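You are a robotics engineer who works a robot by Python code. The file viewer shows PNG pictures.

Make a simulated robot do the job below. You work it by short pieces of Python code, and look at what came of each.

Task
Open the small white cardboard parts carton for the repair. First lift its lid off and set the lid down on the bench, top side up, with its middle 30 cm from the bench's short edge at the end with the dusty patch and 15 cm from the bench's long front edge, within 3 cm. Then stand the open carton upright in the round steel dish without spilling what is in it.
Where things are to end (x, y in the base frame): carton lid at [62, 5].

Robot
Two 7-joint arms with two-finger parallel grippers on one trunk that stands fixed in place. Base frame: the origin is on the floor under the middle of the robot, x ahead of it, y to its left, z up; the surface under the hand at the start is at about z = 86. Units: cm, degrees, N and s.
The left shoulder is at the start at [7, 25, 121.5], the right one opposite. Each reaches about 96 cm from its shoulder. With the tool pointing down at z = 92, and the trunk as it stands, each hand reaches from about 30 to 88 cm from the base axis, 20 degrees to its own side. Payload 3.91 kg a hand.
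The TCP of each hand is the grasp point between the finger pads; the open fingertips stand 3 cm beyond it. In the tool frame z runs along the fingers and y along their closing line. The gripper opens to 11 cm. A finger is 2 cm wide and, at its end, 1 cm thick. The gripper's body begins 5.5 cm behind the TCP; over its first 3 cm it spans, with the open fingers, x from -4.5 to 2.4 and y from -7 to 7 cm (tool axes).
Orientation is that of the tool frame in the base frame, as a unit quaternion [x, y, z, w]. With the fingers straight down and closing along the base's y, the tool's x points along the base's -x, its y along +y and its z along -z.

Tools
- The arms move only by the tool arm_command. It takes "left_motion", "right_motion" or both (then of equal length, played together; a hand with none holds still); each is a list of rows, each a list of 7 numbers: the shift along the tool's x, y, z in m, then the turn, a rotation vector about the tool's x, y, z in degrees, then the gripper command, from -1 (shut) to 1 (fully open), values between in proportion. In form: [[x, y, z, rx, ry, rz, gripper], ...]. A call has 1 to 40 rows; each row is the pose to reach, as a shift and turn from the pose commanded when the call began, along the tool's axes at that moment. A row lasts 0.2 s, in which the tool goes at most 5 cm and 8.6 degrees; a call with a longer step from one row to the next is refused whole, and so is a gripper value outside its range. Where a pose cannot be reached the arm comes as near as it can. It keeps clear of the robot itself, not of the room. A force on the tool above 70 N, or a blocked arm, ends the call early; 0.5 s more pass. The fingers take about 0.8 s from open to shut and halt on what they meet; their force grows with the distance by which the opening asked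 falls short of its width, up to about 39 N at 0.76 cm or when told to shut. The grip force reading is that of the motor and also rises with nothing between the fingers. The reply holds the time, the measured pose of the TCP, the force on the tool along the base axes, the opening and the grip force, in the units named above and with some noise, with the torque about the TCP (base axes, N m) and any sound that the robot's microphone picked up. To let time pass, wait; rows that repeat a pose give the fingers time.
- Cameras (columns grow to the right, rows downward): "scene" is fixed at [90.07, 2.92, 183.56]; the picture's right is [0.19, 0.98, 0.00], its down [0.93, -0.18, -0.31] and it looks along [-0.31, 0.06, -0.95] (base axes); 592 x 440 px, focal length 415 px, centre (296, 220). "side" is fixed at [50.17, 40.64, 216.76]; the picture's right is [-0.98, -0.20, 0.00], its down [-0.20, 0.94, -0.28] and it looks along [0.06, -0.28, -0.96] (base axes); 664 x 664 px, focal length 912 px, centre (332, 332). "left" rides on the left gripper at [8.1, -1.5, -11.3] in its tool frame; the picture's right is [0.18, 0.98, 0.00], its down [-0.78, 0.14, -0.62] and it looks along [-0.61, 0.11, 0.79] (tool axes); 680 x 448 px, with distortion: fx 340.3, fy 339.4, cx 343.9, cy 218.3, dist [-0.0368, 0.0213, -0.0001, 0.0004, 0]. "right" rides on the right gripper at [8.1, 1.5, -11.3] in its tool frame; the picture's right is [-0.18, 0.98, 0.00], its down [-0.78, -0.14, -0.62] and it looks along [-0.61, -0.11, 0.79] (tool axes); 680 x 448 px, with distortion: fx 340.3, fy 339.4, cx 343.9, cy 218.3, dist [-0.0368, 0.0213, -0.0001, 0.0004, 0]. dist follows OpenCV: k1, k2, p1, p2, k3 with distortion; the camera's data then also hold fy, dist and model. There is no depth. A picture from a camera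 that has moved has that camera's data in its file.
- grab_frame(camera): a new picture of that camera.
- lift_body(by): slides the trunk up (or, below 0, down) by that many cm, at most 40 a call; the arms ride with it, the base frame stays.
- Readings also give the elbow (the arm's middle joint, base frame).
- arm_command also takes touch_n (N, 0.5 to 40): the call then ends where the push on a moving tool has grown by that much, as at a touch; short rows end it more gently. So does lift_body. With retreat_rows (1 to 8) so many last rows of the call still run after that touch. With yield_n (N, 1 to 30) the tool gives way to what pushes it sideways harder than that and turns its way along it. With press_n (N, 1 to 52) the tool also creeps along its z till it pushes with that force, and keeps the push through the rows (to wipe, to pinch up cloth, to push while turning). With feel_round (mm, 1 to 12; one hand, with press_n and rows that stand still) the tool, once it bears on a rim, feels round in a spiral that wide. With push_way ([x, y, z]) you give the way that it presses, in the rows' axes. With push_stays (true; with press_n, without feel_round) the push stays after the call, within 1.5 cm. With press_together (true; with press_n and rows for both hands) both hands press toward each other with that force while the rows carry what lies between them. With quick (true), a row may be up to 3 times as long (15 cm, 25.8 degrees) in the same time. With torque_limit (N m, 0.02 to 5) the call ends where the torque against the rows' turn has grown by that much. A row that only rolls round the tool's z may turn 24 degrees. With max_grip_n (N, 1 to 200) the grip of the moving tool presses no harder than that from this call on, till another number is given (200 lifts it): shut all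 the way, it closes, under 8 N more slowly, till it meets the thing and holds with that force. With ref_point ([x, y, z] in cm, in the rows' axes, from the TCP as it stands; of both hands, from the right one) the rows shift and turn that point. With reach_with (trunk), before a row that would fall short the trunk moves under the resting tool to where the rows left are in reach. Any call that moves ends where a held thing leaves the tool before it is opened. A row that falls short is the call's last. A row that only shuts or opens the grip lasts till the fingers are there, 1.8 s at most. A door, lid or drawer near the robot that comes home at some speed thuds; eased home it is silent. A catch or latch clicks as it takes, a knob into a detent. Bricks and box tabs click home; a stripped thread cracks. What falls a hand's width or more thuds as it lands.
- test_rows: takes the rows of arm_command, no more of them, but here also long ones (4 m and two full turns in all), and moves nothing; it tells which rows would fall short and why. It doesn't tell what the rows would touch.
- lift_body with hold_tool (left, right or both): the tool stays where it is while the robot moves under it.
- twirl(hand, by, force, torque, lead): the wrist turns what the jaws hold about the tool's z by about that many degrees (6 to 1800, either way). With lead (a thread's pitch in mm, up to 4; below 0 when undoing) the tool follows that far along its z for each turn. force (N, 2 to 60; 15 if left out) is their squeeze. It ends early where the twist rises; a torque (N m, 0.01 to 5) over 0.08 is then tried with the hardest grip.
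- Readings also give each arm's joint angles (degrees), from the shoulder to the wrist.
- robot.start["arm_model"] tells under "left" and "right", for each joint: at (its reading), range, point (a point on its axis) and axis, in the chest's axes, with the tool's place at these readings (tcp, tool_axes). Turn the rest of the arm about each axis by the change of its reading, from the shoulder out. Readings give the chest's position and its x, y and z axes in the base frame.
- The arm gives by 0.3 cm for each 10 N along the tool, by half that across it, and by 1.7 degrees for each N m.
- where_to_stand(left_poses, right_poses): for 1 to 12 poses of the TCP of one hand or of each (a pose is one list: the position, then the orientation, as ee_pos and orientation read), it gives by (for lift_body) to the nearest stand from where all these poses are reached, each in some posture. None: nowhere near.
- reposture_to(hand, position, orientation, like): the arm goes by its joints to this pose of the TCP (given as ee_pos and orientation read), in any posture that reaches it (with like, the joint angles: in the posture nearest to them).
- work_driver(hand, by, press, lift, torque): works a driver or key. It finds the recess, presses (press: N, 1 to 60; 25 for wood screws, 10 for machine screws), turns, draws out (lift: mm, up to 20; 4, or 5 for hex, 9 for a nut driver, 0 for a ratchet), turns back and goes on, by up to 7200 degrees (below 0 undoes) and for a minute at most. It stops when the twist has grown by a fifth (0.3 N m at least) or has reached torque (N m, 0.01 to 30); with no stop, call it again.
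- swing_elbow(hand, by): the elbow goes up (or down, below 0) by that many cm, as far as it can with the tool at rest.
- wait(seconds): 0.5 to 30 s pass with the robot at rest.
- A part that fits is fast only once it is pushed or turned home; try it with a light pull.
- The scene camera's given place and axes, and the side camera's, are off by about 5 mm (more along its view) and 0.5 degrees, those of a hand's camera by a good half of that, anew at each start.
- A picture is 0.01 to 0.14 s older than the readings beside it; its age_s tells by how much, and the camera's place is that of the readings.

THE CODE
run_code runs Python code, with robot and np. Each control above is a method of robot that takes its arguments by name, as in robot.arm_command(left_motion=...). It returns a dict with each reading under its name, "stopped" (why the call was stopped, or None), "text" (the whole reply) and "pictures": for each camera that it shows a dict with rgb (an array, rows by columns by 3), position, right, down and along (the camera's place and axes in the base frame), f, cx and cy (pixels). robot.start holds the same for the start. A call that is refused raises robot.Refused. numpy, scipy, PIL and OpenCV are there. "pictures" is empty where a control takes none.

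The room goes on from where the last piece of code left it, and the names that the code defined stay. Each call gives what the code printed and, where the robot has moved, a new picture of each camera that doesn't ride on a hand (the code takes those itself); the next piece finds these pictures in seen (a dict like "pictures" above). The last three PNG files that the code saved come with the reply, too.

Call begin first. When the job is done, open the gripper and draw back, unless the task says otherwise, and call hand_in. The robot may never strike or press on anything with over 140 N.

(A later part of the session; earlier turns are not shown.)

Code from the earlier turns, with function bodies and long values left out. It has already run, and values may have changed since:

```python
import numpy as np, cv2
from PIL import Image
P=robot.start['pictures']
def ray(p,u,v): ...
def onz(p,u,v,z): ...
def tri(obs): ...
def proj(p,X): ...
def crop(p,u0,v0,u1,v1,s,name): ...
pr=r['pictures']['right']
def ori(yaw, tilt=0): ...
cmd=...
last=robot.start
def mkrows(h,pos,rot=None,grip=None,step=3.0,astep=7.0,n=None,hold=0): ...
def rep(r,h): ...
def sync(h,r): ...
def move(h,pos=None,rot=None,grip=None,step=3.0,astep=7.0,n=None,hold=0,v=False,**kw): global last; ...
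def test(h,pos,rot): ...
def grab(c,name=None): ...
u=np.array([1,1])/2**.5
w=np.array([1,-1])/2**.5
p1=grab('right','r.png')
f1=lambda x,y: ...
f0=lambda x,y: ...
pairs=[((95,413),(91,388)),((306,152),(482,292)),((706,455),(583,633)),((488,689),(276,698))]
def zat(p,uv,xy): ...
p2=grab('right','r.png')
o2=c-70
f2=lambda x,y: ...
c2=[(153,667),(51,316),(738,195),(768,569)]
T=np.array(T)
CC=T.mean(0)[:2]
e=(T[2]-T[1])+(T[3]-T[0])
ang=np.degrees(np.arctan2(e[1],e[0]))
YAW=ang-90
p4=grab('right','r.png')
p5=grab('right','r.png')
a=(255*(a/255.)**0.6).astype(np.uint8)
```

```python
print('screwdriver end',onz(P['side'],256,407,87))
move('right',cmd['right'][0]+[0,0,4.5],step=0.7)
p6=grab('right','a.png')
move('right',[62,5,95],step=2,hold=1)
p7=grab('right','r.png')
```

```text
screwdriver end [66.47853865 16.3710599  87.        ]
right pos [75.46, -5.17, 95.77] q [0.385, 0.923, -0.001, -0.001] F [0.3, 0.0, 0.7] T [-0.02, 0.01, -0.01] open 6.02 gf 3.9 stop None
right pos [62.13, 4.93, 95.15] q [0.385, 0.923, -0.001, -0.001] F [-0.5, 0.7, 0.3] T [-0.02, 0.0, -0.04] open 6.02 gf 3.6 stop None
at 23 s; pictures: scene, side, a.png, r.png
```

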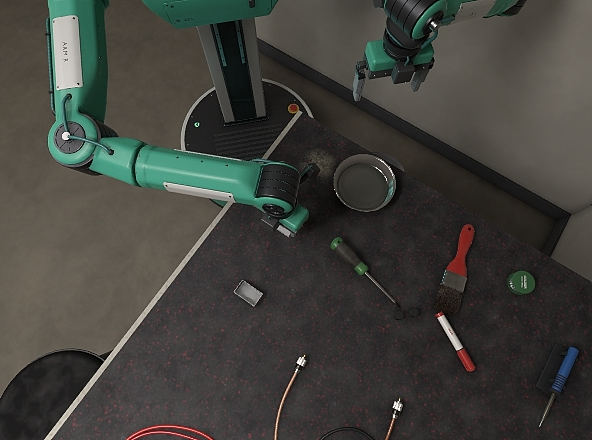

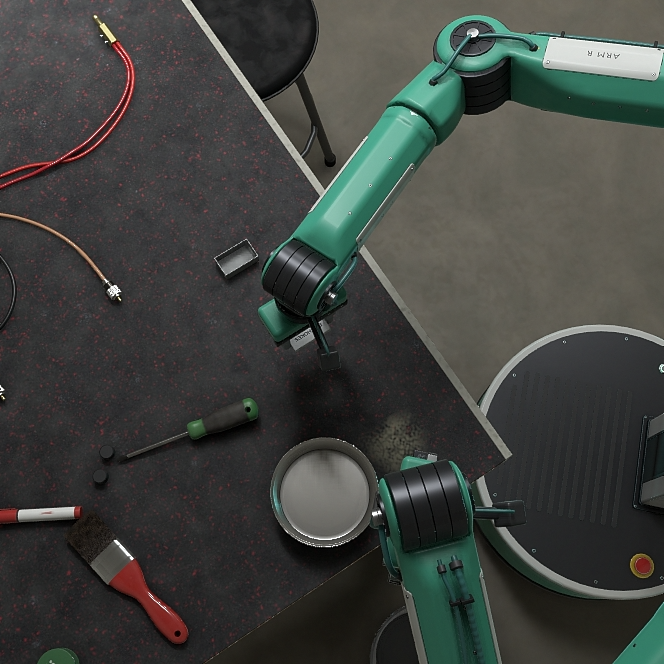

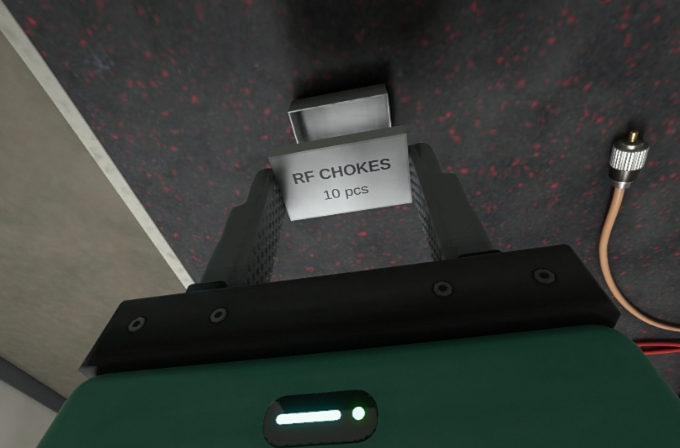

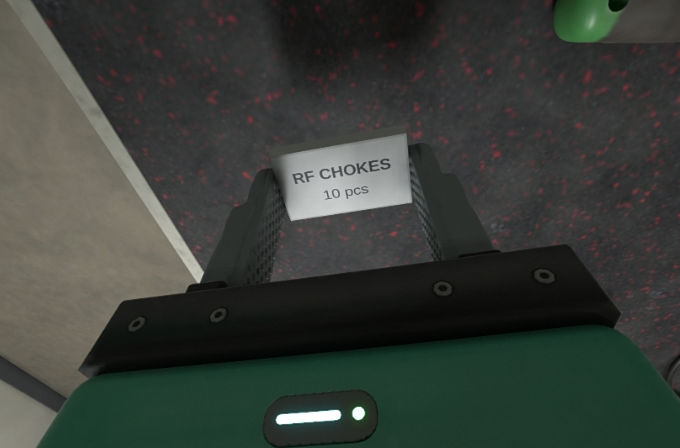

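```python
for uv in [(12,0),(100,133),(190,277)]:
    X=onz(p7,*uv,86.03);print(X,(np.array([62,5])-X[:2])@u)
sync('right',last)
move('right',[62,5,89.9],step=1.0,hold=1)
r=move('right',[62,5,88.7],step=0.08,touch_n=2.0)
grab('right','a.png')
```

```text
[44.83515989  0.87485728 86.03      ] 15.054291231246868
[49.89076469 -4.29125505 86.03      ] 15.13243185162869
[ 59.24056071 -14.23500742  86.03      ] 15.552422421235292
right pos [61.9, 5.05, 89.77] q [0.385, 0.923, -0.002, -0.002] F [-0.8, 0.3, 0.5] T [-0.04, 0.02, 0.02] open 6.02 gf 3.3 stop None
time_s: 27.9
left_ee_pos: [43.88, 30.4, 112.99]
left_orientation: [0.0, 1.0, -0.002, -0.001]
left_ft_force: [0.0, 0.4, 0.5]
left_wrist_torque: [0.0, 0.0, 0.03]
left_opening: 11.01
left_grasp_force: 0.0
left_joint angles: [71.5, 61.1, -48.8, 126.4, 97.8, -115.2, 63.9]
left_elbow: [27.06, 59.34, 116.11]
right_ee_pos: [61.92, 5.29, 88.96]
right_orientation: [0.385, 0.923, -0.001, -0.001]
right_ft_force: [0.8, -0.1, -0.2]
right_wrist_torque: [-0.02, 0.0, 0.05]
right_opening: 6.02
right_grasp_force: 3.5
right_joint angles: [72.9, 7.4, -84.8, 74.9, -107.2, 88.2, -67.9]
right_elbow: [44.99, -28.29, 109.81]
right joints allow a turn about the tool's z of: [260.0, -100.0]
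trunk travel left (down, up): [-65.0, 29.0]
chest position: [0.53, 0.18, 121.53]
chest axes: [[1.0, 0.0, -0.0039], [0.0, 1.0, -0.0015], [0.0039, 0.0015, 1.0]]
stopped in row 13 (right hand): the force on the tool changed by as much as was asked; the commanded pose now lies on the row's line, as far along as the tool got
at 28 s; pictures: scene, side, a.png
```

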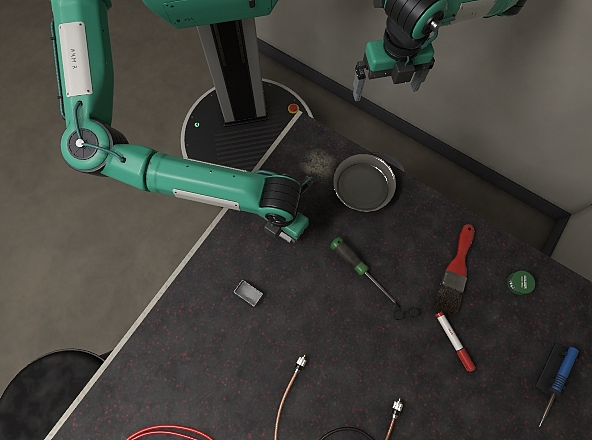

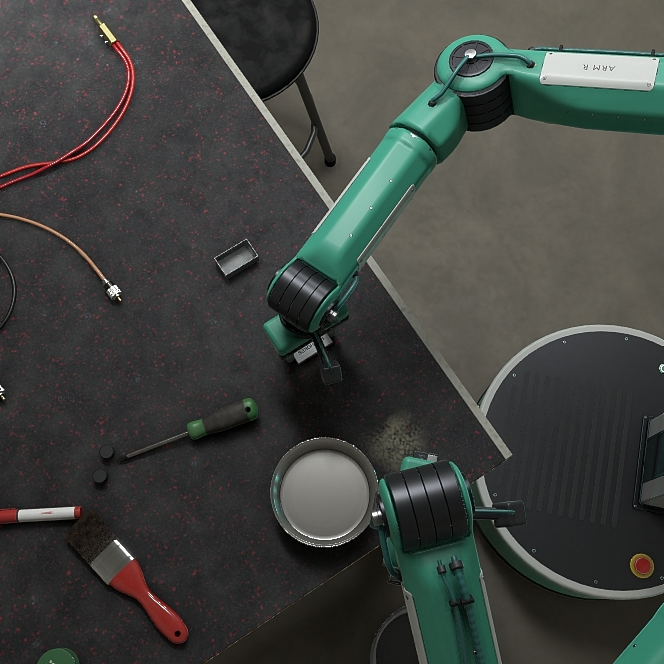

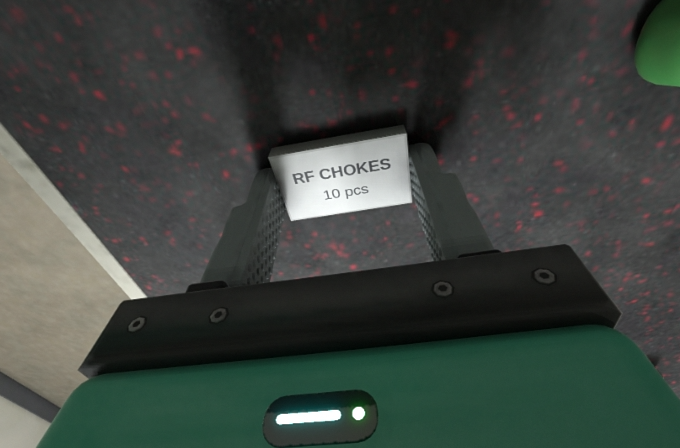

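```python
move('right',cmd['right'][0]+[0,0,0.05],grip=0.5,hold=4)
move('right',cmd['right'][0]+[0,0,7],step=1.0,hold=1)
p8=grab('right','a.png')
sync('right',last)
move('right',[*(CC+w*2),95],ori(YAW,0),step=2.5,hold=2)
p9=grab('right','r.png')
c=proj(p9,[*CC,87.5]).astype(int);print(c);o9=c-70
crop(p9,c[0]-70,c[1]-70,c[0]+70,c[1]+70,6,'b.png')
```

```text
right pos [61.93, 5.22, 89.02] q [0.385, 0.923, -0.001, -0.001] F [0.0, -0.1, 0.7] T [0.02, -0.01, 0.05] open 8.28 gf 0.0 stop None
right pos [61.73, 4.94, 96.0] q [0.385, 0.923, -0.001, -0.001] F [-0.4, 0.2, 0.6] T [-0.02, 0.0, -0.01] open 8.28 gf 0.1 stop None
right pos [77.06, -6.76, 95.04] q [0.38, 0.925, 0.004, 0.0] F [-0.4, 0.3, -0.3] T [0.04, 0.01, 0.02] open 8.28 gf 0.1 stop None
[330  96]
at 33 s; pictures: scene, side, a.png, r.png, b.png
```

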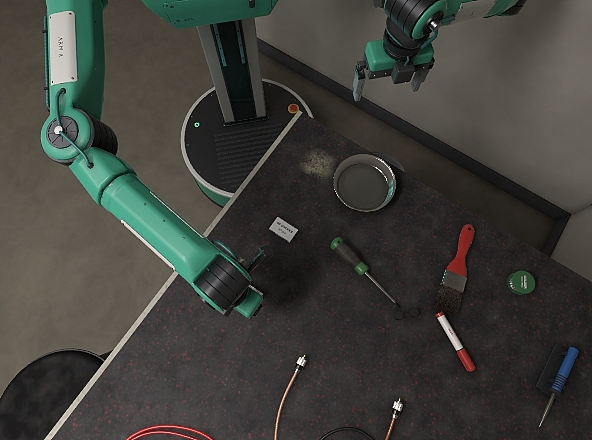

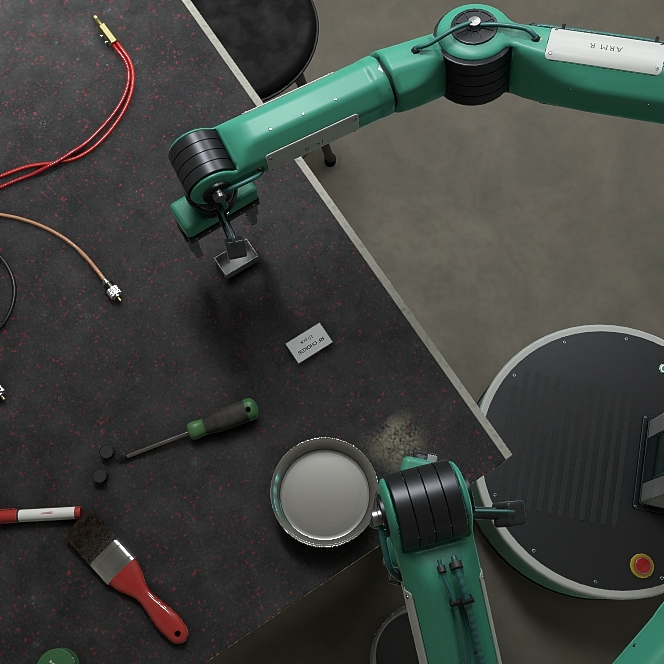

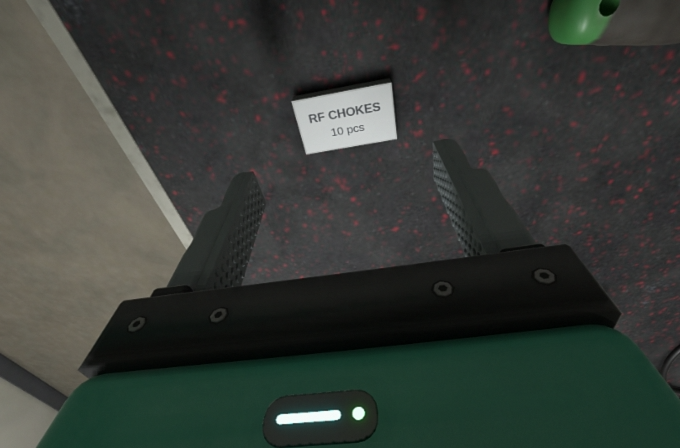

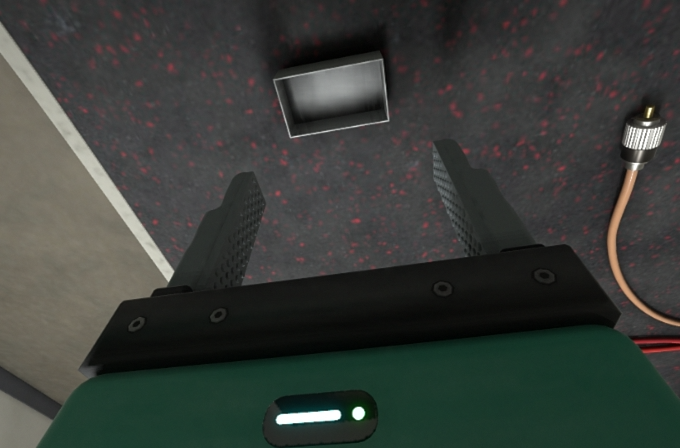

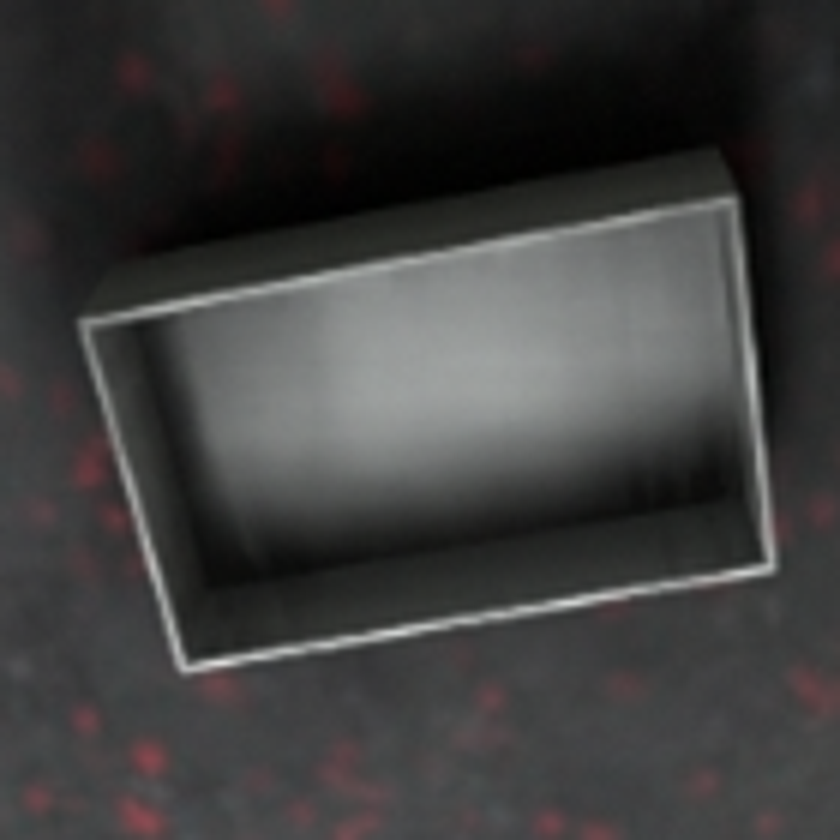

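```python
f9=lambda x,y:tuple(o9+np.array([x,y])/6-.5)
TT=np.array([onz(p9,*f9(*q),88.0) for q in [(181,674),(78,319),(738,194),(776,574)]]);print(TT,TT.mean(0),[np.linalg.norm(TT[i]-TT[(i+1)%4]) for i in range(4)])
e=(TT[2]-TT[1])+(TT[3]-TT[0]);print(np.degrees(np.arctan2(e[1],e[0])))
print('lid',np.mean([onz(p8,*q,86.9) for q in [(292,101),(392,82),(397,139),(306,154)]],0))
pl=grab('left','l.png')
print('wall',onz(seen['scene'],262,55,0),onz(seen['scene'],545,228,0),onz(seen['scene'],570,213,8))
for y in (-45,0,20): test('right',[55,26.8,97],ori(y,0))
test('left',[36,40,125],ori(0,0))
test('left',[34,32,130],ori(0,0))
```

```text
[[74.6906354  -8.64689956 88.        ]
 [72.30602478 -6.26261681 88.        ]
 [76.3652363  -2.18722634 88.        ]
 [78.7564357  -4.58016033 88.        ]] [75.52958305 -5.41922576 88.        ] [np.float64(3.372116844612155), np.float64(5.752043608500879), np.float64(3.382893382558719), np.float64(5.750573884098703)]
45.060292208409805
lid [61.76185266  5.20928567 86.9       ]
wall [-63.86131841  14.18485095   0.        ] [ 56.67512935 126.79928575   0.        ] [ 53.6100886  135.02469538   8.        ]
every row is in reach
every row is in reach
every row is in reach
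every row is in reach
every row is in reach
at 33 s; pictures: scene, side, l.png
```

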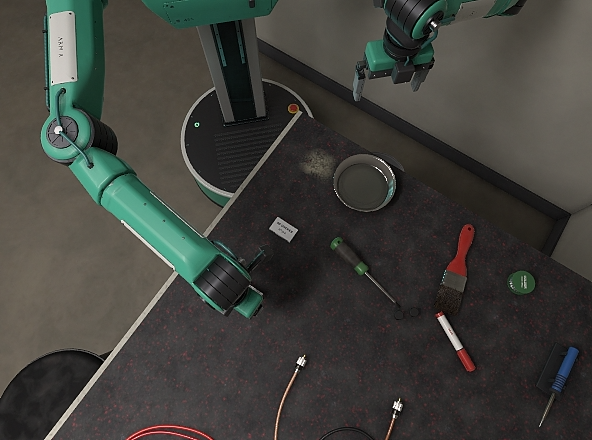

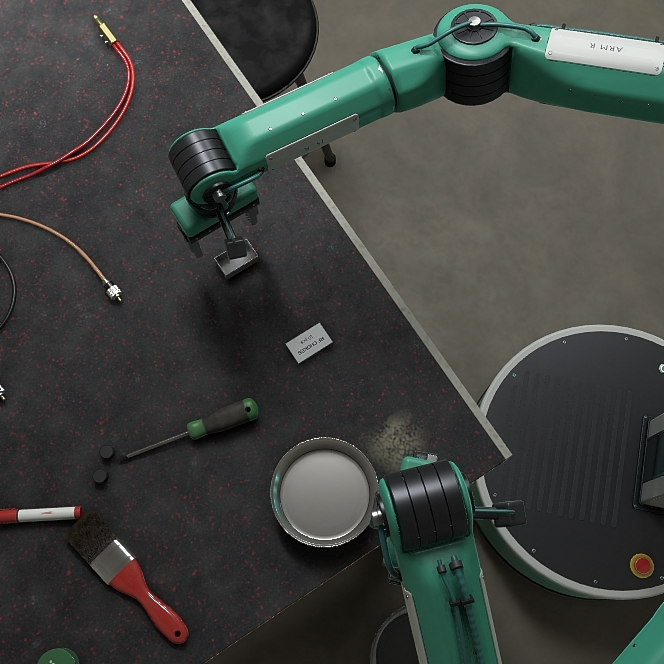

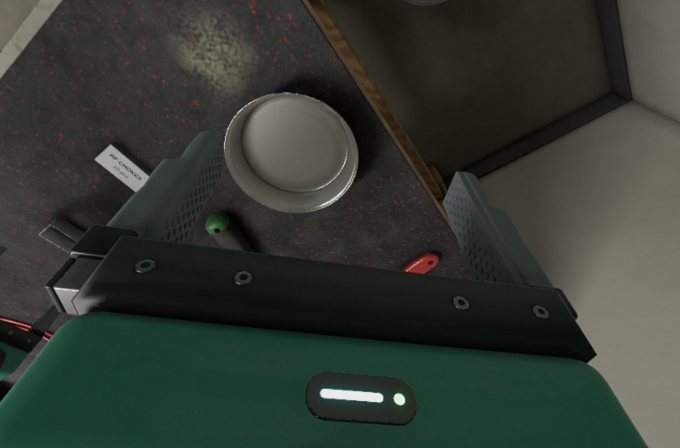

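```python
from scipy.optimize import least_squares
sync('left',last)
move('left',[42,42,120],step=2.5,hold=1)
pl2=grab('left','l.png')
crop(pl,215,80,370,225,5,'a.png')
print(last['left_elbow'])
sync('right',last)
TC=np.array([75.45,-5.43])
move('right',[*TC,92.5],ori(YAW,0),step=1.2,hold=1)
sync('right',last)
move('right',[*TC,89.5],ori(YAW,0),step=0.7,hold=2)
p10=grab('right','r.png')
```

```text
left pos [41.99, 41.75, 120.28] q [0.0, 1.0, -0.002, -0.001] F [0.5, 0.1, 0.5] T [0.0, 0.01, -0.01] open 11.01 gf 0.0 stop None
[17.0, 63.87, 123.25]
right pos [75.5, -5.35, 92.66] q [0.38, 0.925, -0.002, 0.001] F [-0.7, 0.0, -0.5] T [0.01, -0.03, -0.01] open 8.28 gf 0.1 stop None
right pos [75.37, -5.37, 89.33] q [0.384, 0.923, -0.002, 0.001] F [0.9, -0.5, -0.6] T [0.03, -0.04, -0.01] open 8.28 gf 0.1 stop None
at 38 s; pictures: scene, side, l.png, a.png, r.png
```

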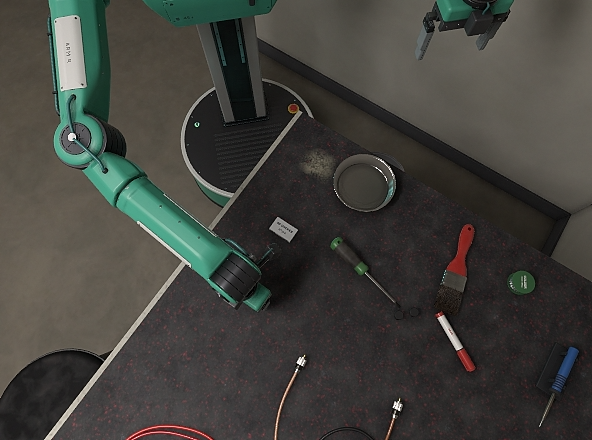

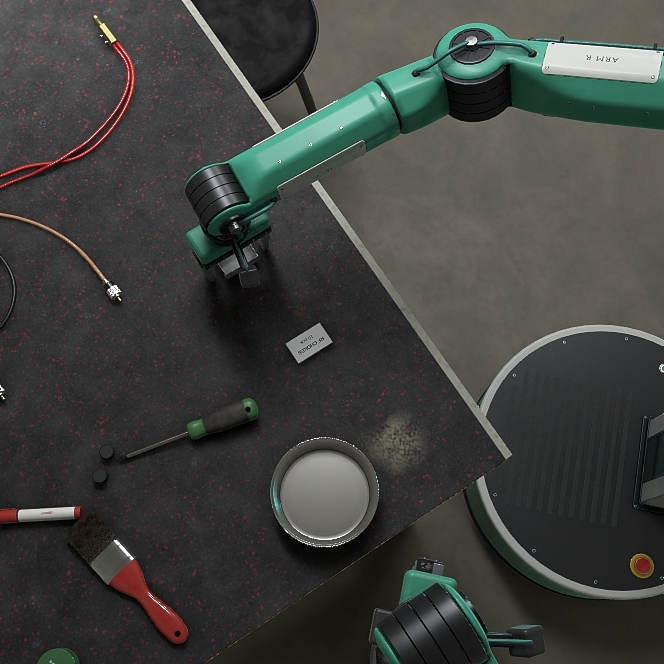

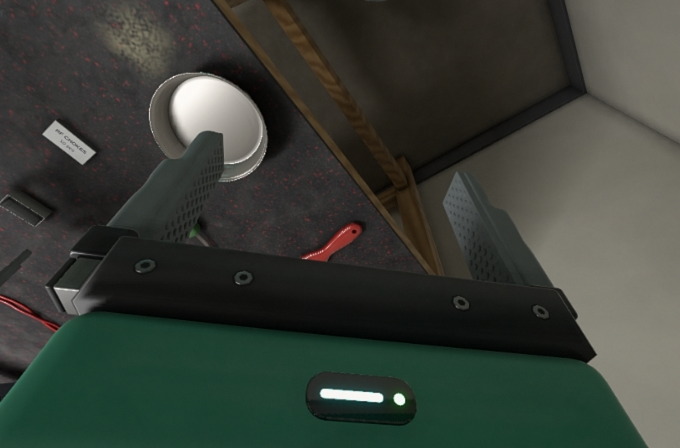

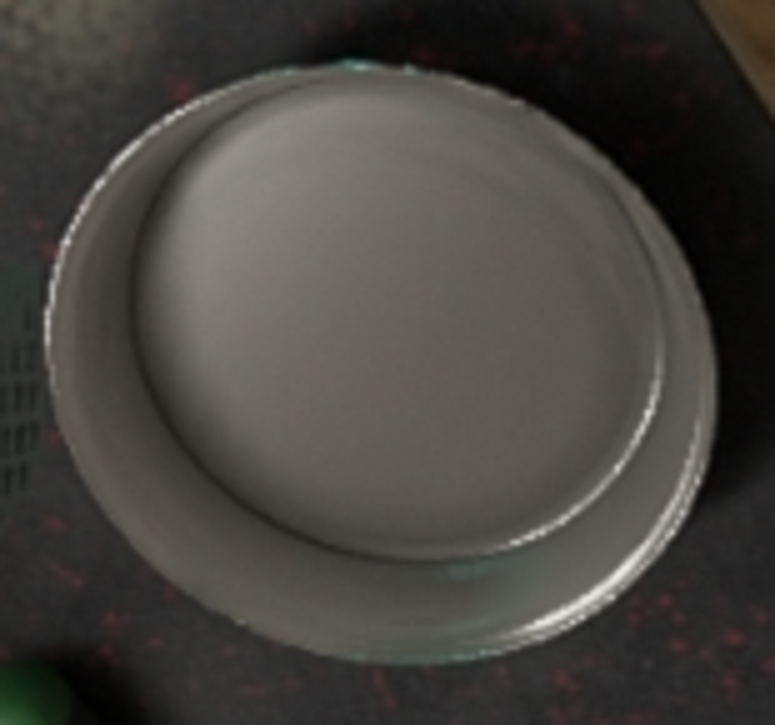

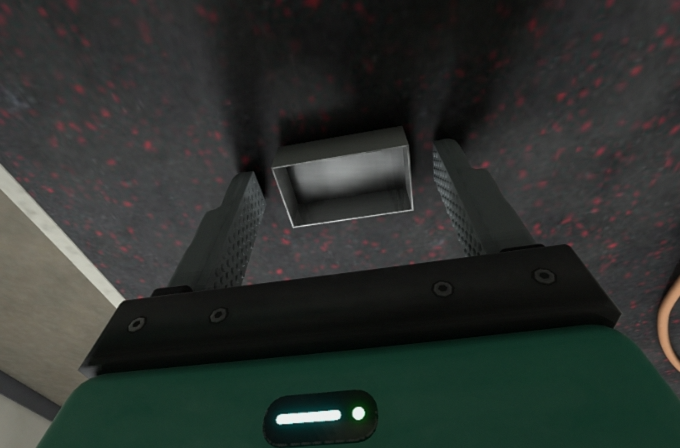

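```python
fl=lambda x,y:(215+x/5-.5,80+y/5-.5)
rim=[(pl,*fl(*q)) for q in [(46,330),(110,160),(350,62),(530,103),(650,205),(718,400),(640,580),(430,665),(240,625),(100,505)]]
rim+=[(pl2,*q) for q in [(149,113),(190,72),(245,93),(268,135),(262,162),(230,181),(163,153)]]
def res(x,obs): return [np.linalg.norm(onz(p,a,b,x[2])[:2]-x[:2])-x[3] for p,a,b in obs]
s=least_squares(res,[55,27,91,7.5],args=(rim,));print(s.x,np.round(s.fun,2))
flo=[(pl,*fl(*q)) for q in [(133,300),(190,150),(615,190),(663,340),(590,500),(420,563),(230,500)]]
s2=least_squares(lambda x:res([x[0],x[1],86.3,x[2]],flo),[55,27,6]);print(s2.x,np.round(s2.fun,2))
print('lid by left',onz(pl2,69,143,86.9))
move('right',cmd['right'][0]+[0,0,0.15],grip=6.7/5.5-1,hold=2)
move('right',grip=-1,hold=6,max_grip_n=4)
zg=last['right_ee_pos'][2]
sync('right',last)
move('right',cmd['right'][0]+[0,0,2.5],step=0.3,hold=1)
p11=grab('right','r.png')
```

```text
[54.74767763 26.29017538 90.36063339  7.49463209] [-0.05  0.03 -0.01  0.05 -0.02 -0.03  0.01 -0.05 -0.03 -0.04 -0.   -0.01
 -0.07  0.06  0.07 -0.03  0.13]
[55.34462962 26.18826864  6.49956561] [-0.07 -0.01  0.08 -0.03 -0.06 -0.01  0.1 ]
lid by left [61.71344951  4.91620376 86.9       ]
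right pos [75.37, -5.54, 89.38] q [0.384, 0.923, -0.002, -0.001] F [-0.2, -0.1, 0.2] T [-0.01, -0.02, 0.01] open 6.86 gf 0.6 stop None
right pos [75.41, -5.52, 89.37] q [0.384, 0.923, -0.001, -0.003] F [-0.2, -0.8, 0.4] T [0.02, -0.01, 0.0] open 5.71 gf 3.1 stop None
right pos [75.34, -5.32, 92.02] q [0.384, 0.923, -0.001, -0.003] F [-0.4, 0.7, 0.9] T [0.01, 0.0, -0.02] open 5.71 gf 2.9 stop None
at 43 s; pictures: scene, side, r.png
```

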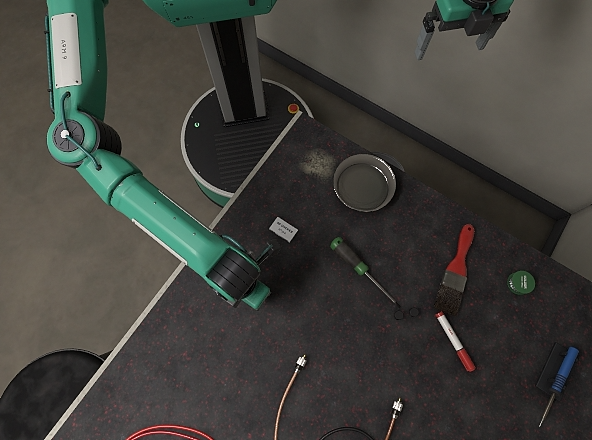

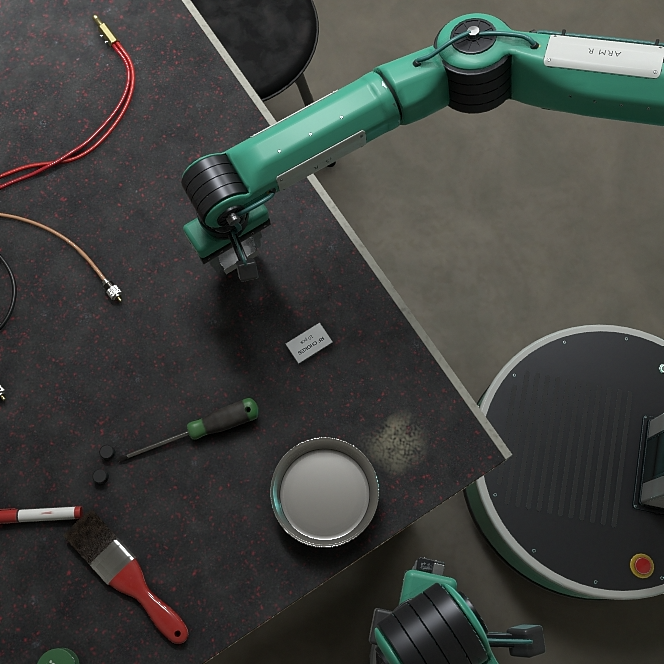

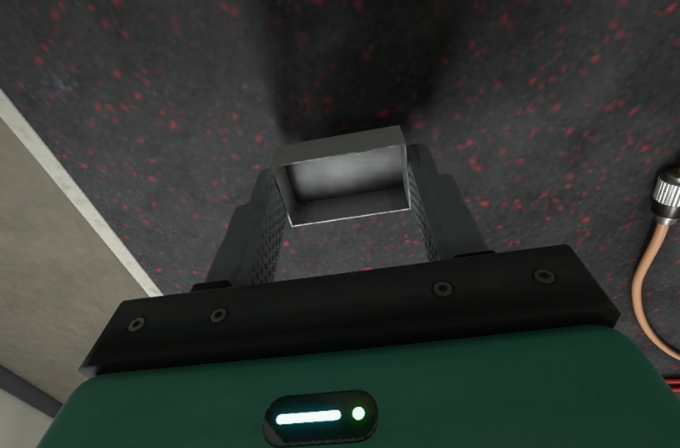

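```python
DC=np.array([54.9,26.5])
move('right',cmd['right'][0]*[1,1,0]+[0,0,98.5],step=1.2)
test('right',[*DC,98.5],ori(-10,0))
sync('right',last)
move('right',[*DC,98.5],ori(-10,0),step=1.6,hold=2)
p12=grab('right','r.png')
im=p12['rgb'].copy()
for t in np.linspace(0,2*np.pi,36,endpoint=False):
    q=proj(p12,[s.x[0]+s.x[3]*np.cos(t),s.x[1]+s.x[3]*np.sin(t),s.x[2]]);cv2.circle(im,tuple(int(round(z)) for z in q),1,(255,0,0),-1)
Image.fromarray(im).resize((1360,896),Image.BICUBIC).save('r.png')
```

```text
right pos [75.24, -5.38, 98.63] q [0.384, 0.923, -0.001, -0.003] F [0.1, 1.0, 0.6] T [0.01, 0.0, -0.02] open 5.71 gf 2.8 stop None
every row is in reach
right pos [54.92, 26.58, 98.5] q [0.088, 0.996, 0.002, 0.001] F [-0.4, 0.6, 0.0] T [0.03, -0.03, 0.0] open 5.71 gf 2.6 stop None
at 50 s; pictures: scene, side, r.png
```

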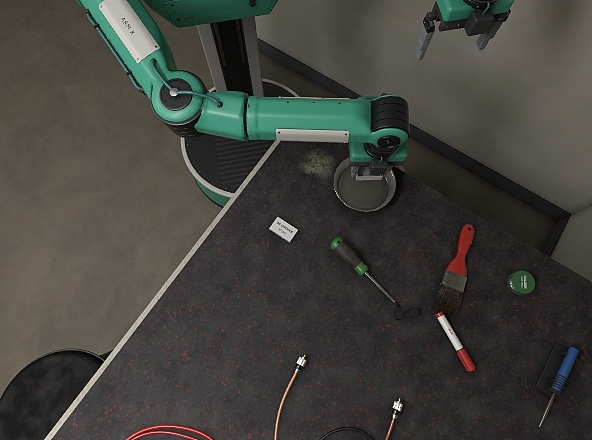

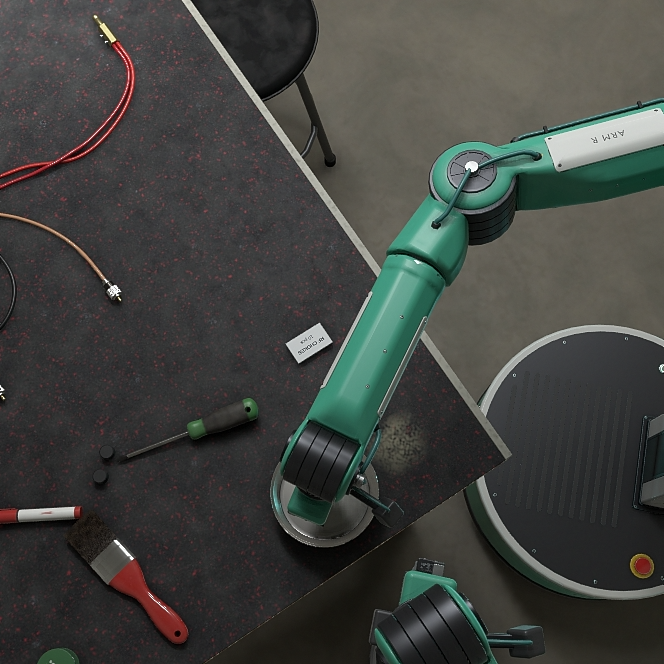

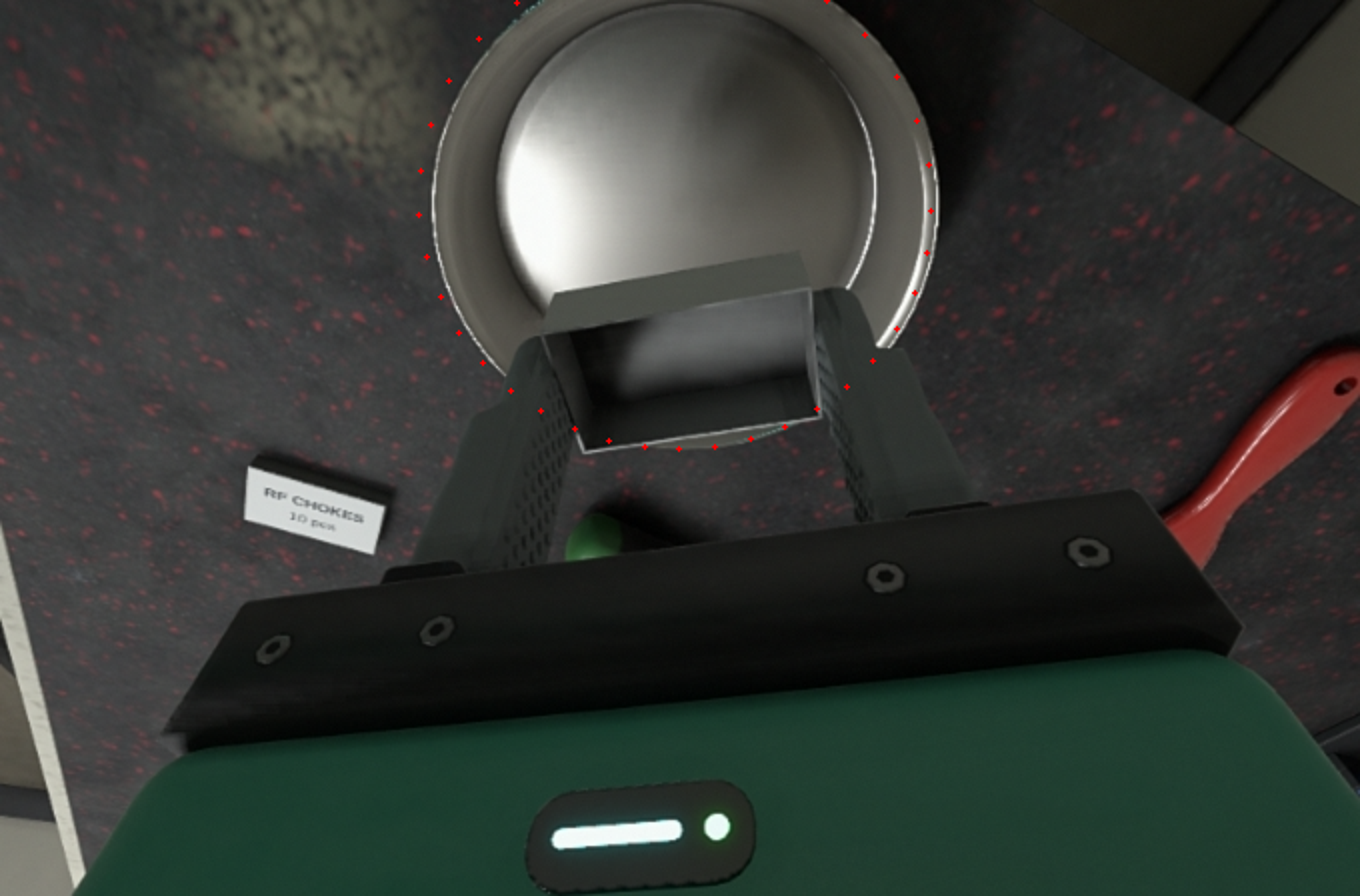

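```python
sync('right',last)
DC=np.array([54.95,26.6])
move('right',[*DC,91.0],step=0.6,hold=1,touch_n=4)
if not last['stopped']:
    sync('right',last)
    r=move('right',[*DC,89.0],step=0.08,touch_n=2.0)
p13=grab('right','r.png')
print(zg)
```

```text
right pos [55.19, 26.39, 90.93] q [0.089, 0.996, 0.002, 0.001] F [0.3, -0.5, -0.6] T [-0.02, -0.01, -0.02] open 5.71 gf 2.9 stop None
time_s: 55.3
left_ee_pos: [41.91, 41.74, 120.19]
left_orientation: [0.0, 1.0, -0.002, -0.001]
left_ft_force: [0.3, 0.1, -0.1]
left_wrist_torque: [-0.04, 0.0, -0.01]
left_opening: 11.01
left_grasp_force: 0.0
left_joint angles: [91.9, 78.1, -61.7, 119.7, 106.3, -115.6, 45.5]
left_elbow: [16.94, 63.69, 123.28]
right_ee_pos: [54.96, 26.49, 90.71]
right_orientation: [0.089, 0.996, 0.002, 0.001]
right_ft_force: [0.7, -0.3, -0.2]
right_wrist_torque: [-0.04, -0.01, 0.03]
right_opening: 5.71
right_grasp_force: 2.9
right_joint angles: [75.9, -21.0, -89.5, 52.7, -104.1, 86.0, -95.8]
right_elbow: [42.36, -8.76, 112.72]
right joints allow a turn about the tool's z of: [200.0, -70.0]
trunk travel left (down, up): [-65.2, 28.8]
chest position: [0.42, 0.34, 121.7]
chest axes: [[1.0, 0.0, -0.0034], [0.0, 1.0, -0.0027], [0.0034, 0.0027, 1.0]]
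stopped in row 5 (right hand): the force on the tool changed by as much as was asked; the commanded pose now lies on the row's line, as far along as the tool got
89.37
at 55 s; pictures: scene, side, r.png
```

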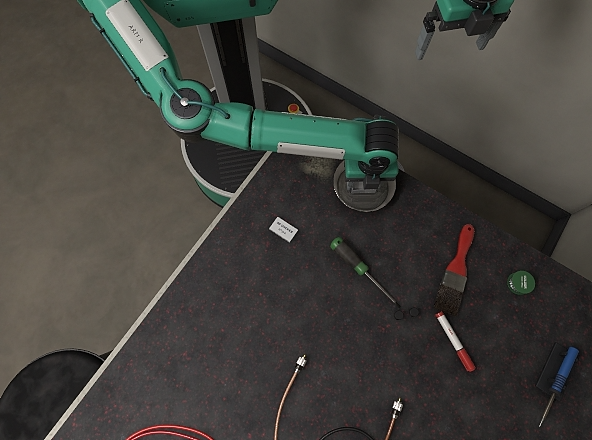

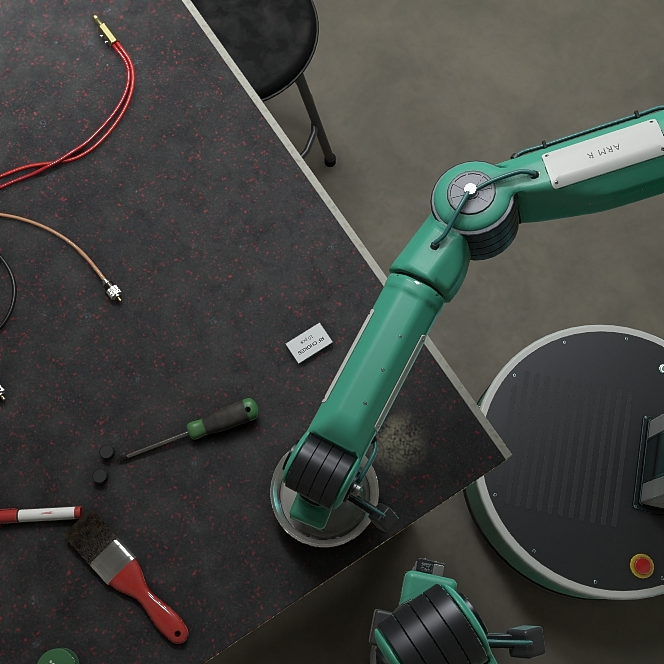

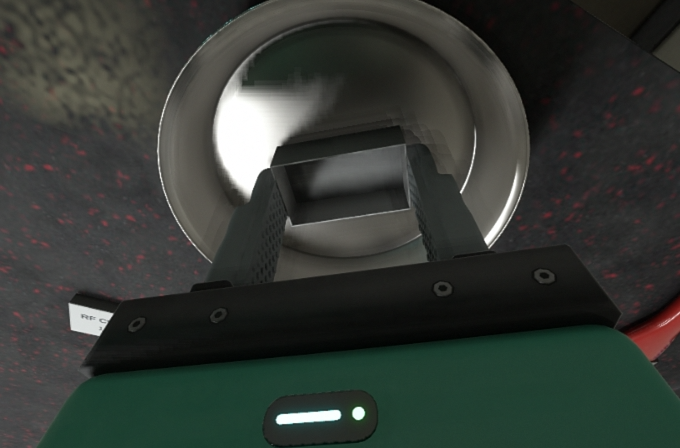

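```python
r=move('right',[*cmd['right'][0][:2],89.2],step=0.08,touch_n=3.0)
rep(robot.wait(seconds=1),'right')
p14=grab('right','r.png')
```

```text
time_s: 56.7
left_ee_pos: [41.91, 41.75, 120.19]
left_orientation: [0.0, 1.0, -0.002, -0.001]
left_ft_force: [0.2, 0.2, 0.1]
left_wrist_torque: [0.03, -0.03, 0.01]
left_opening: 11.01
left_grasp_force: 0.0
left_joint angles: [91.9, 78.1, -61.7, 119.7, 106.3, -115.6, 45.5]
left_elbow: [17.07, 63.96, 123.06]
right_ee_pos: [55.03, 26.36, 90.68]
right_orientation: [0.088, 0.996, 0.002, 0.001]
right_ft_force: [0.0, 0.1, 1.1]
right_wrist_torque: [-0.06, 0.0, -0.01]
right_opening: 5.71
right_grasp_force: 2.9
right_joint angles: [75.9, -21.0, -89.5, 52.6, -104.1, 86.0, -95.9]
right_elbow: [42.36, -8.76, 112.72]
right joints allow a turn about the tool's z of: [200.0, -70.0]
trunk travel left (down, up): [-65.2, 28.8]
chest position: [0.42, 0.34, 121.7]
chest axes: [[1.0, 0.0, -0.0034], [0.0, 1.0, -0.0027], [0.0034, 0.0027, 1.0]]
stopped in row 4 (right hand): the force on the tool changed by as much as was asked; the commanded pose now lies on the row's line, as far along as the tool got
right pos [55.03, 26.36, 90.68] q [0.088, 0.996, 0.002, 0.001] F [0.2, -1.0, 0.1] T [-0.04, 0.03, 0.01] open 5.71 gf 3.4 stop None
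at 58 s; pictures: scene, side, r.png
```

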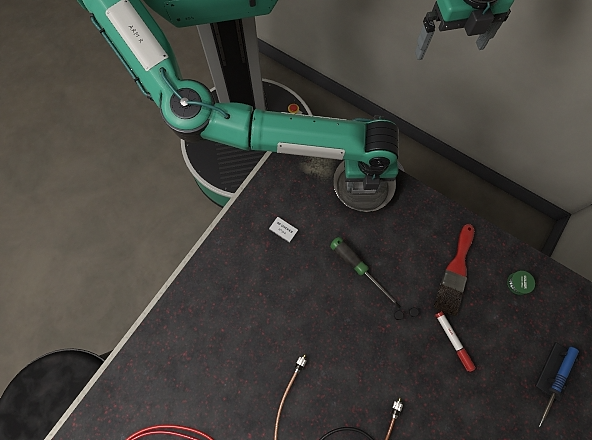

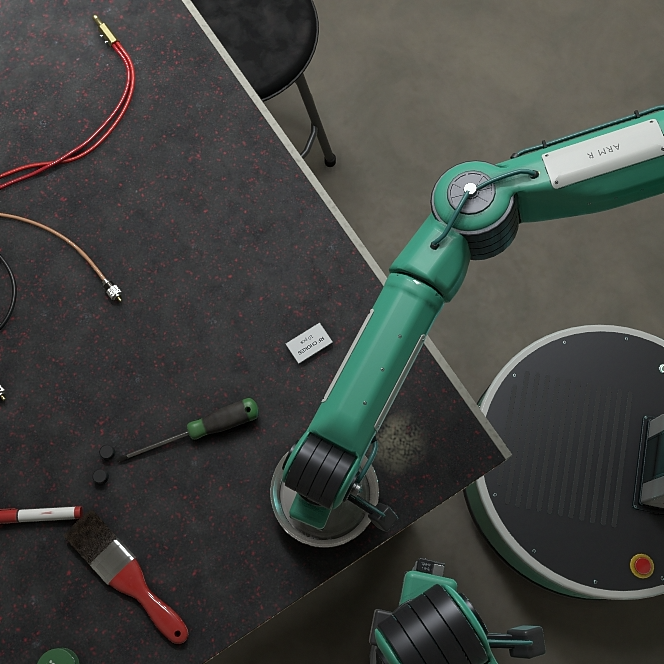

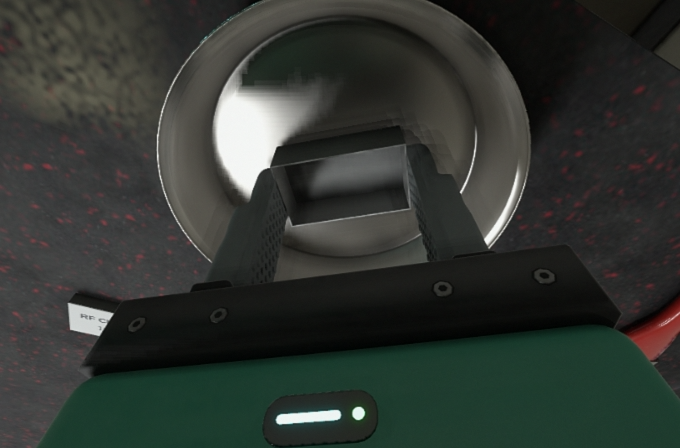

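```python
flo2=flo+[(p12,a/2,b/2) for a,b in [(498,190),(540,80),(690,3),(830,75),(876,190),(850,285),(530,295)]]+[(p14,*q) for q in [(213,130),(250,52),(345,16),(440,52),(476,130)]]
s3=least_squares(res,[55,27,87,6],args=(flo2,));print(s3.x,np.round(s3.fun,2))
rim2=rim+[(p12,a/2,b/2) for a,b in [(432,200),(470,70),(938,200),(890,70),(700,450)]]+[(p14,*q) for q in [(157,150),(200,45),(529,140),(470,28),(205,255)]]
s4=least_squares(res,[55,27,90,7],args=(rim2,));print(s4.x,np.round(s4.fun,2))
```

```text
[55.3506035  26.35708952 86.32951783  6.52720574] [ 0.06  0.1  -0.05 -0.22 -0.24 -0.09  0.15 -0.08 -0.13  0.09  0.    0.12
  0.09 -0.1   0.01  0.01  0.02  0.11  0.16]
[55.05351313 26.29529427 89.90132306  7.57966105] [ 0.01  0.11  0.06  0.1   0.01 -0.04 -0.04 -0.09 -0.05 -0.02  0.17  0.1
 -0.1  -0.09 -0.11 -0.16  0.23 -0.17 -0.07  0.2   0.02  0.11 -0.15 -0.16
  0.16  0.06 -0.09]
at 58 s; pictures: none, as the robot has not moved
```

```python
r=move('right',cmd['right'][0]-[0,0,0.15],n=3,hold=6)
p15=grab('right')
pl3=grab('left','l.png')
a=np.vstack([p14['rgb'][100:250,240:450],p15['rgb'][100:250,240:450]])
a=(255*(a/255.)**0.6).astype(np.uint8)
Image.fromarray(a).resize((840,1200),Image.BICUBIC).save('a.png')
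crop(pl3,120,30,300,200,5,'b.png')
```

```text
right pos [55.03, 26.38, 90.68] q [0.089, 0.996, 0.002, 0.001] F [0.0, -0.4, 2.9] T [-0.02, -0.01, -0.03] open 5.71 gf 3.2 stop None
at 60 s; pictures: scene, side, l.png, a.png, b.png
```

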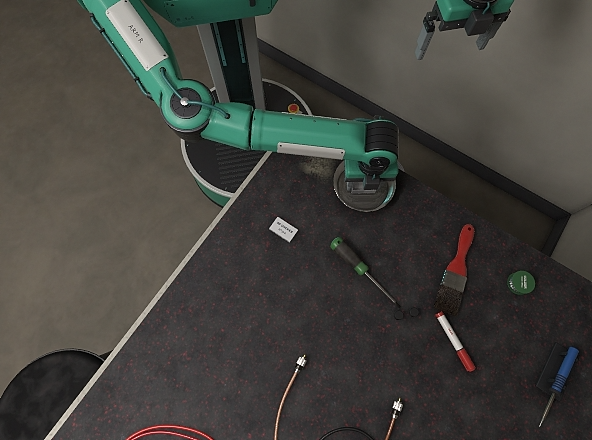

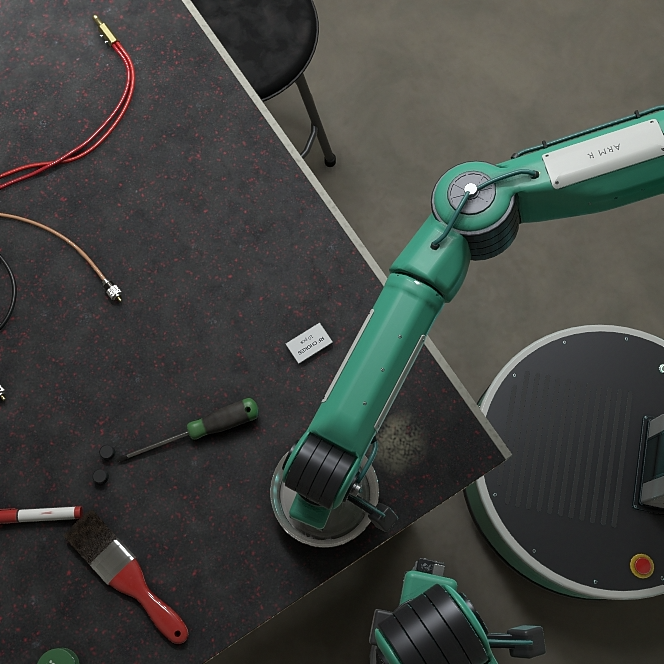

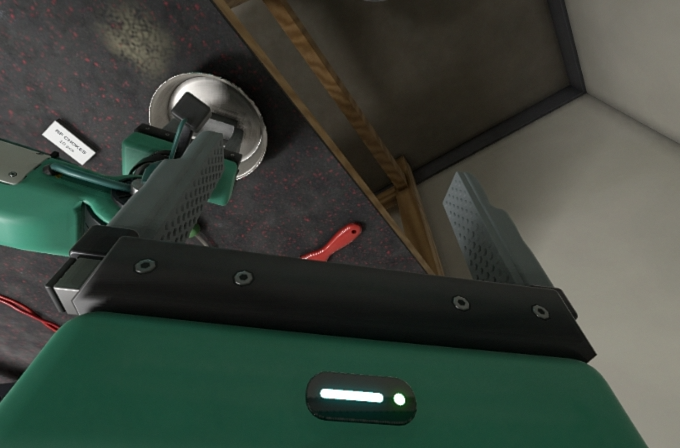

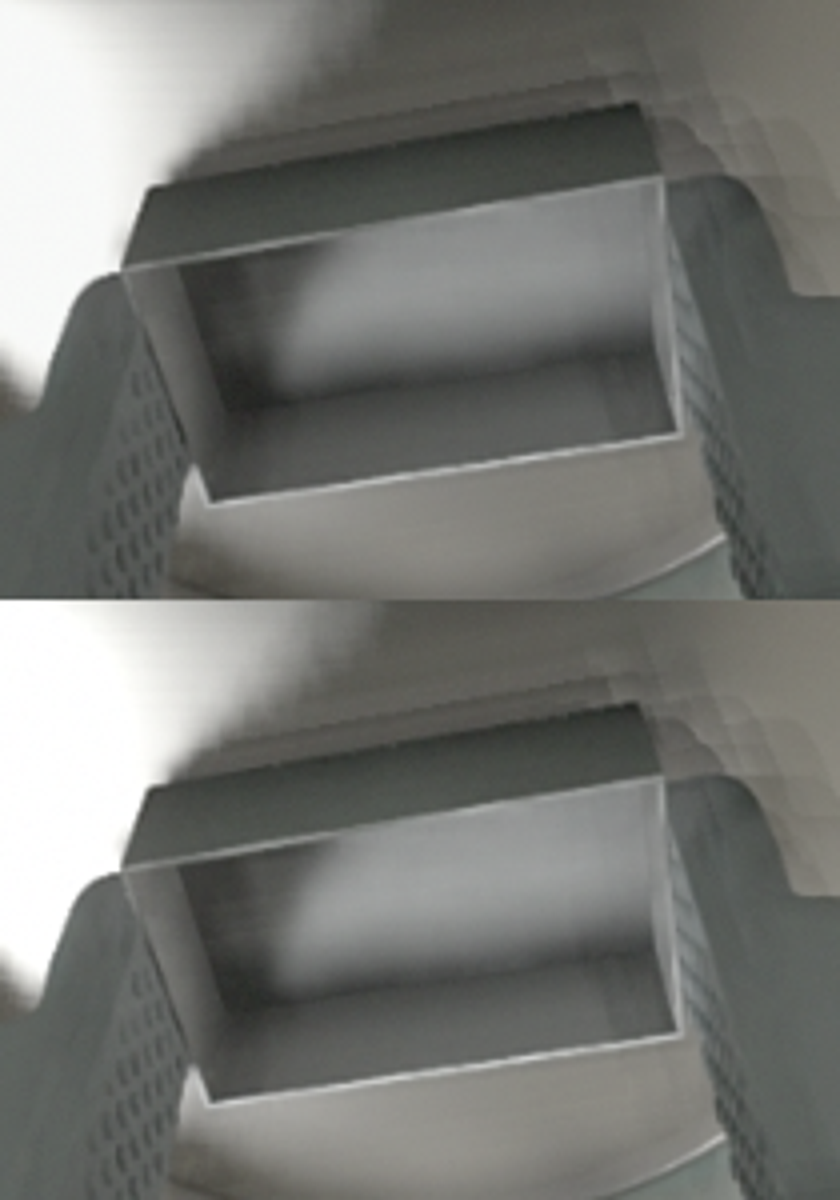

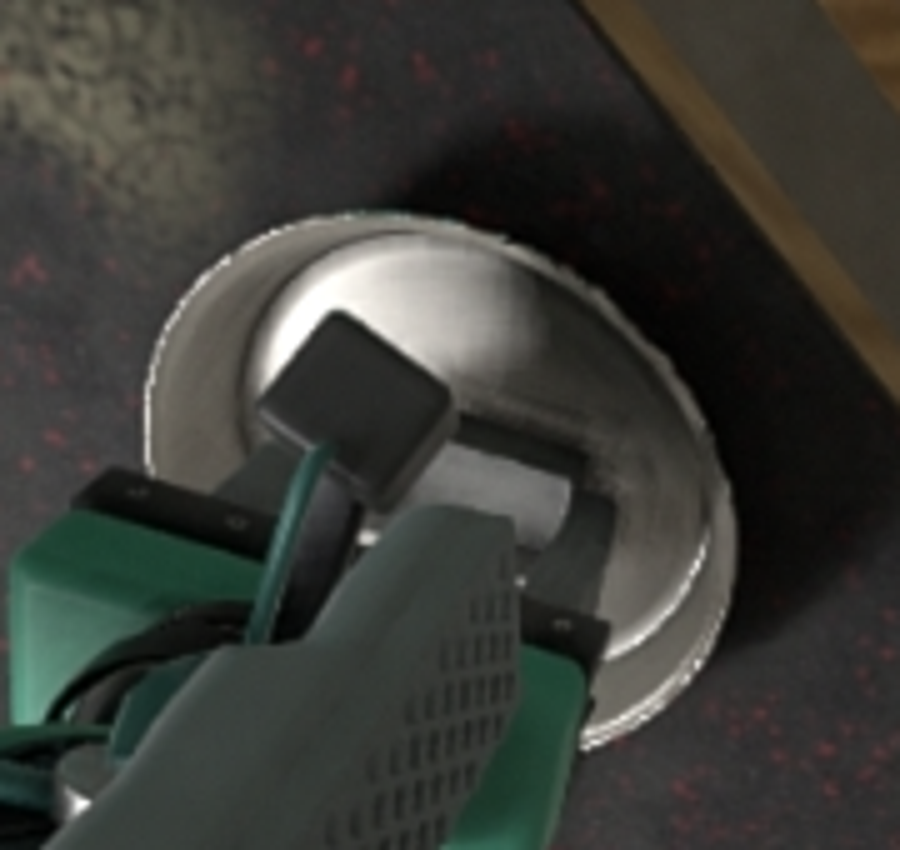

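```python
move('right',cmd['right'][0]+[0,0,0.1],n=2,hold=1)
move('right',grip=7.4/5.5-1,hold=5)
p16=grab('right','a.png')
move('right',cmd['right'][0]+[0,0,9],step=0.8,hold=1)
p17=grab('right','r.png')
```

```text
right pos [55.03, 26.38, 90.68] q [0.089, 0.996, 0.002, 0.001] F [-0.5, -1.3, 2.4] T [-0.02, -0.01, 0.01] open 5.71 gf 3.6 stop None
right pos [55.24, 26.46, 90.7] q [0.088, 0.996, 0.001, 0.001] F [-0.6, 0.3, -0.6] T [0.02, -0.01, 0.0] open 7.42 gf 0.1 stop None
right pos [54.86, 26.59, 99.8] q [0.089, 0.996, 0.001, 0.001] F [0.0, 0.0, -1.0] T [-0.01, 0.0, -0.01] open 7.42 gf 0.2 stop None
at 65 s; pictures: scene, side, a.png, r.png
```

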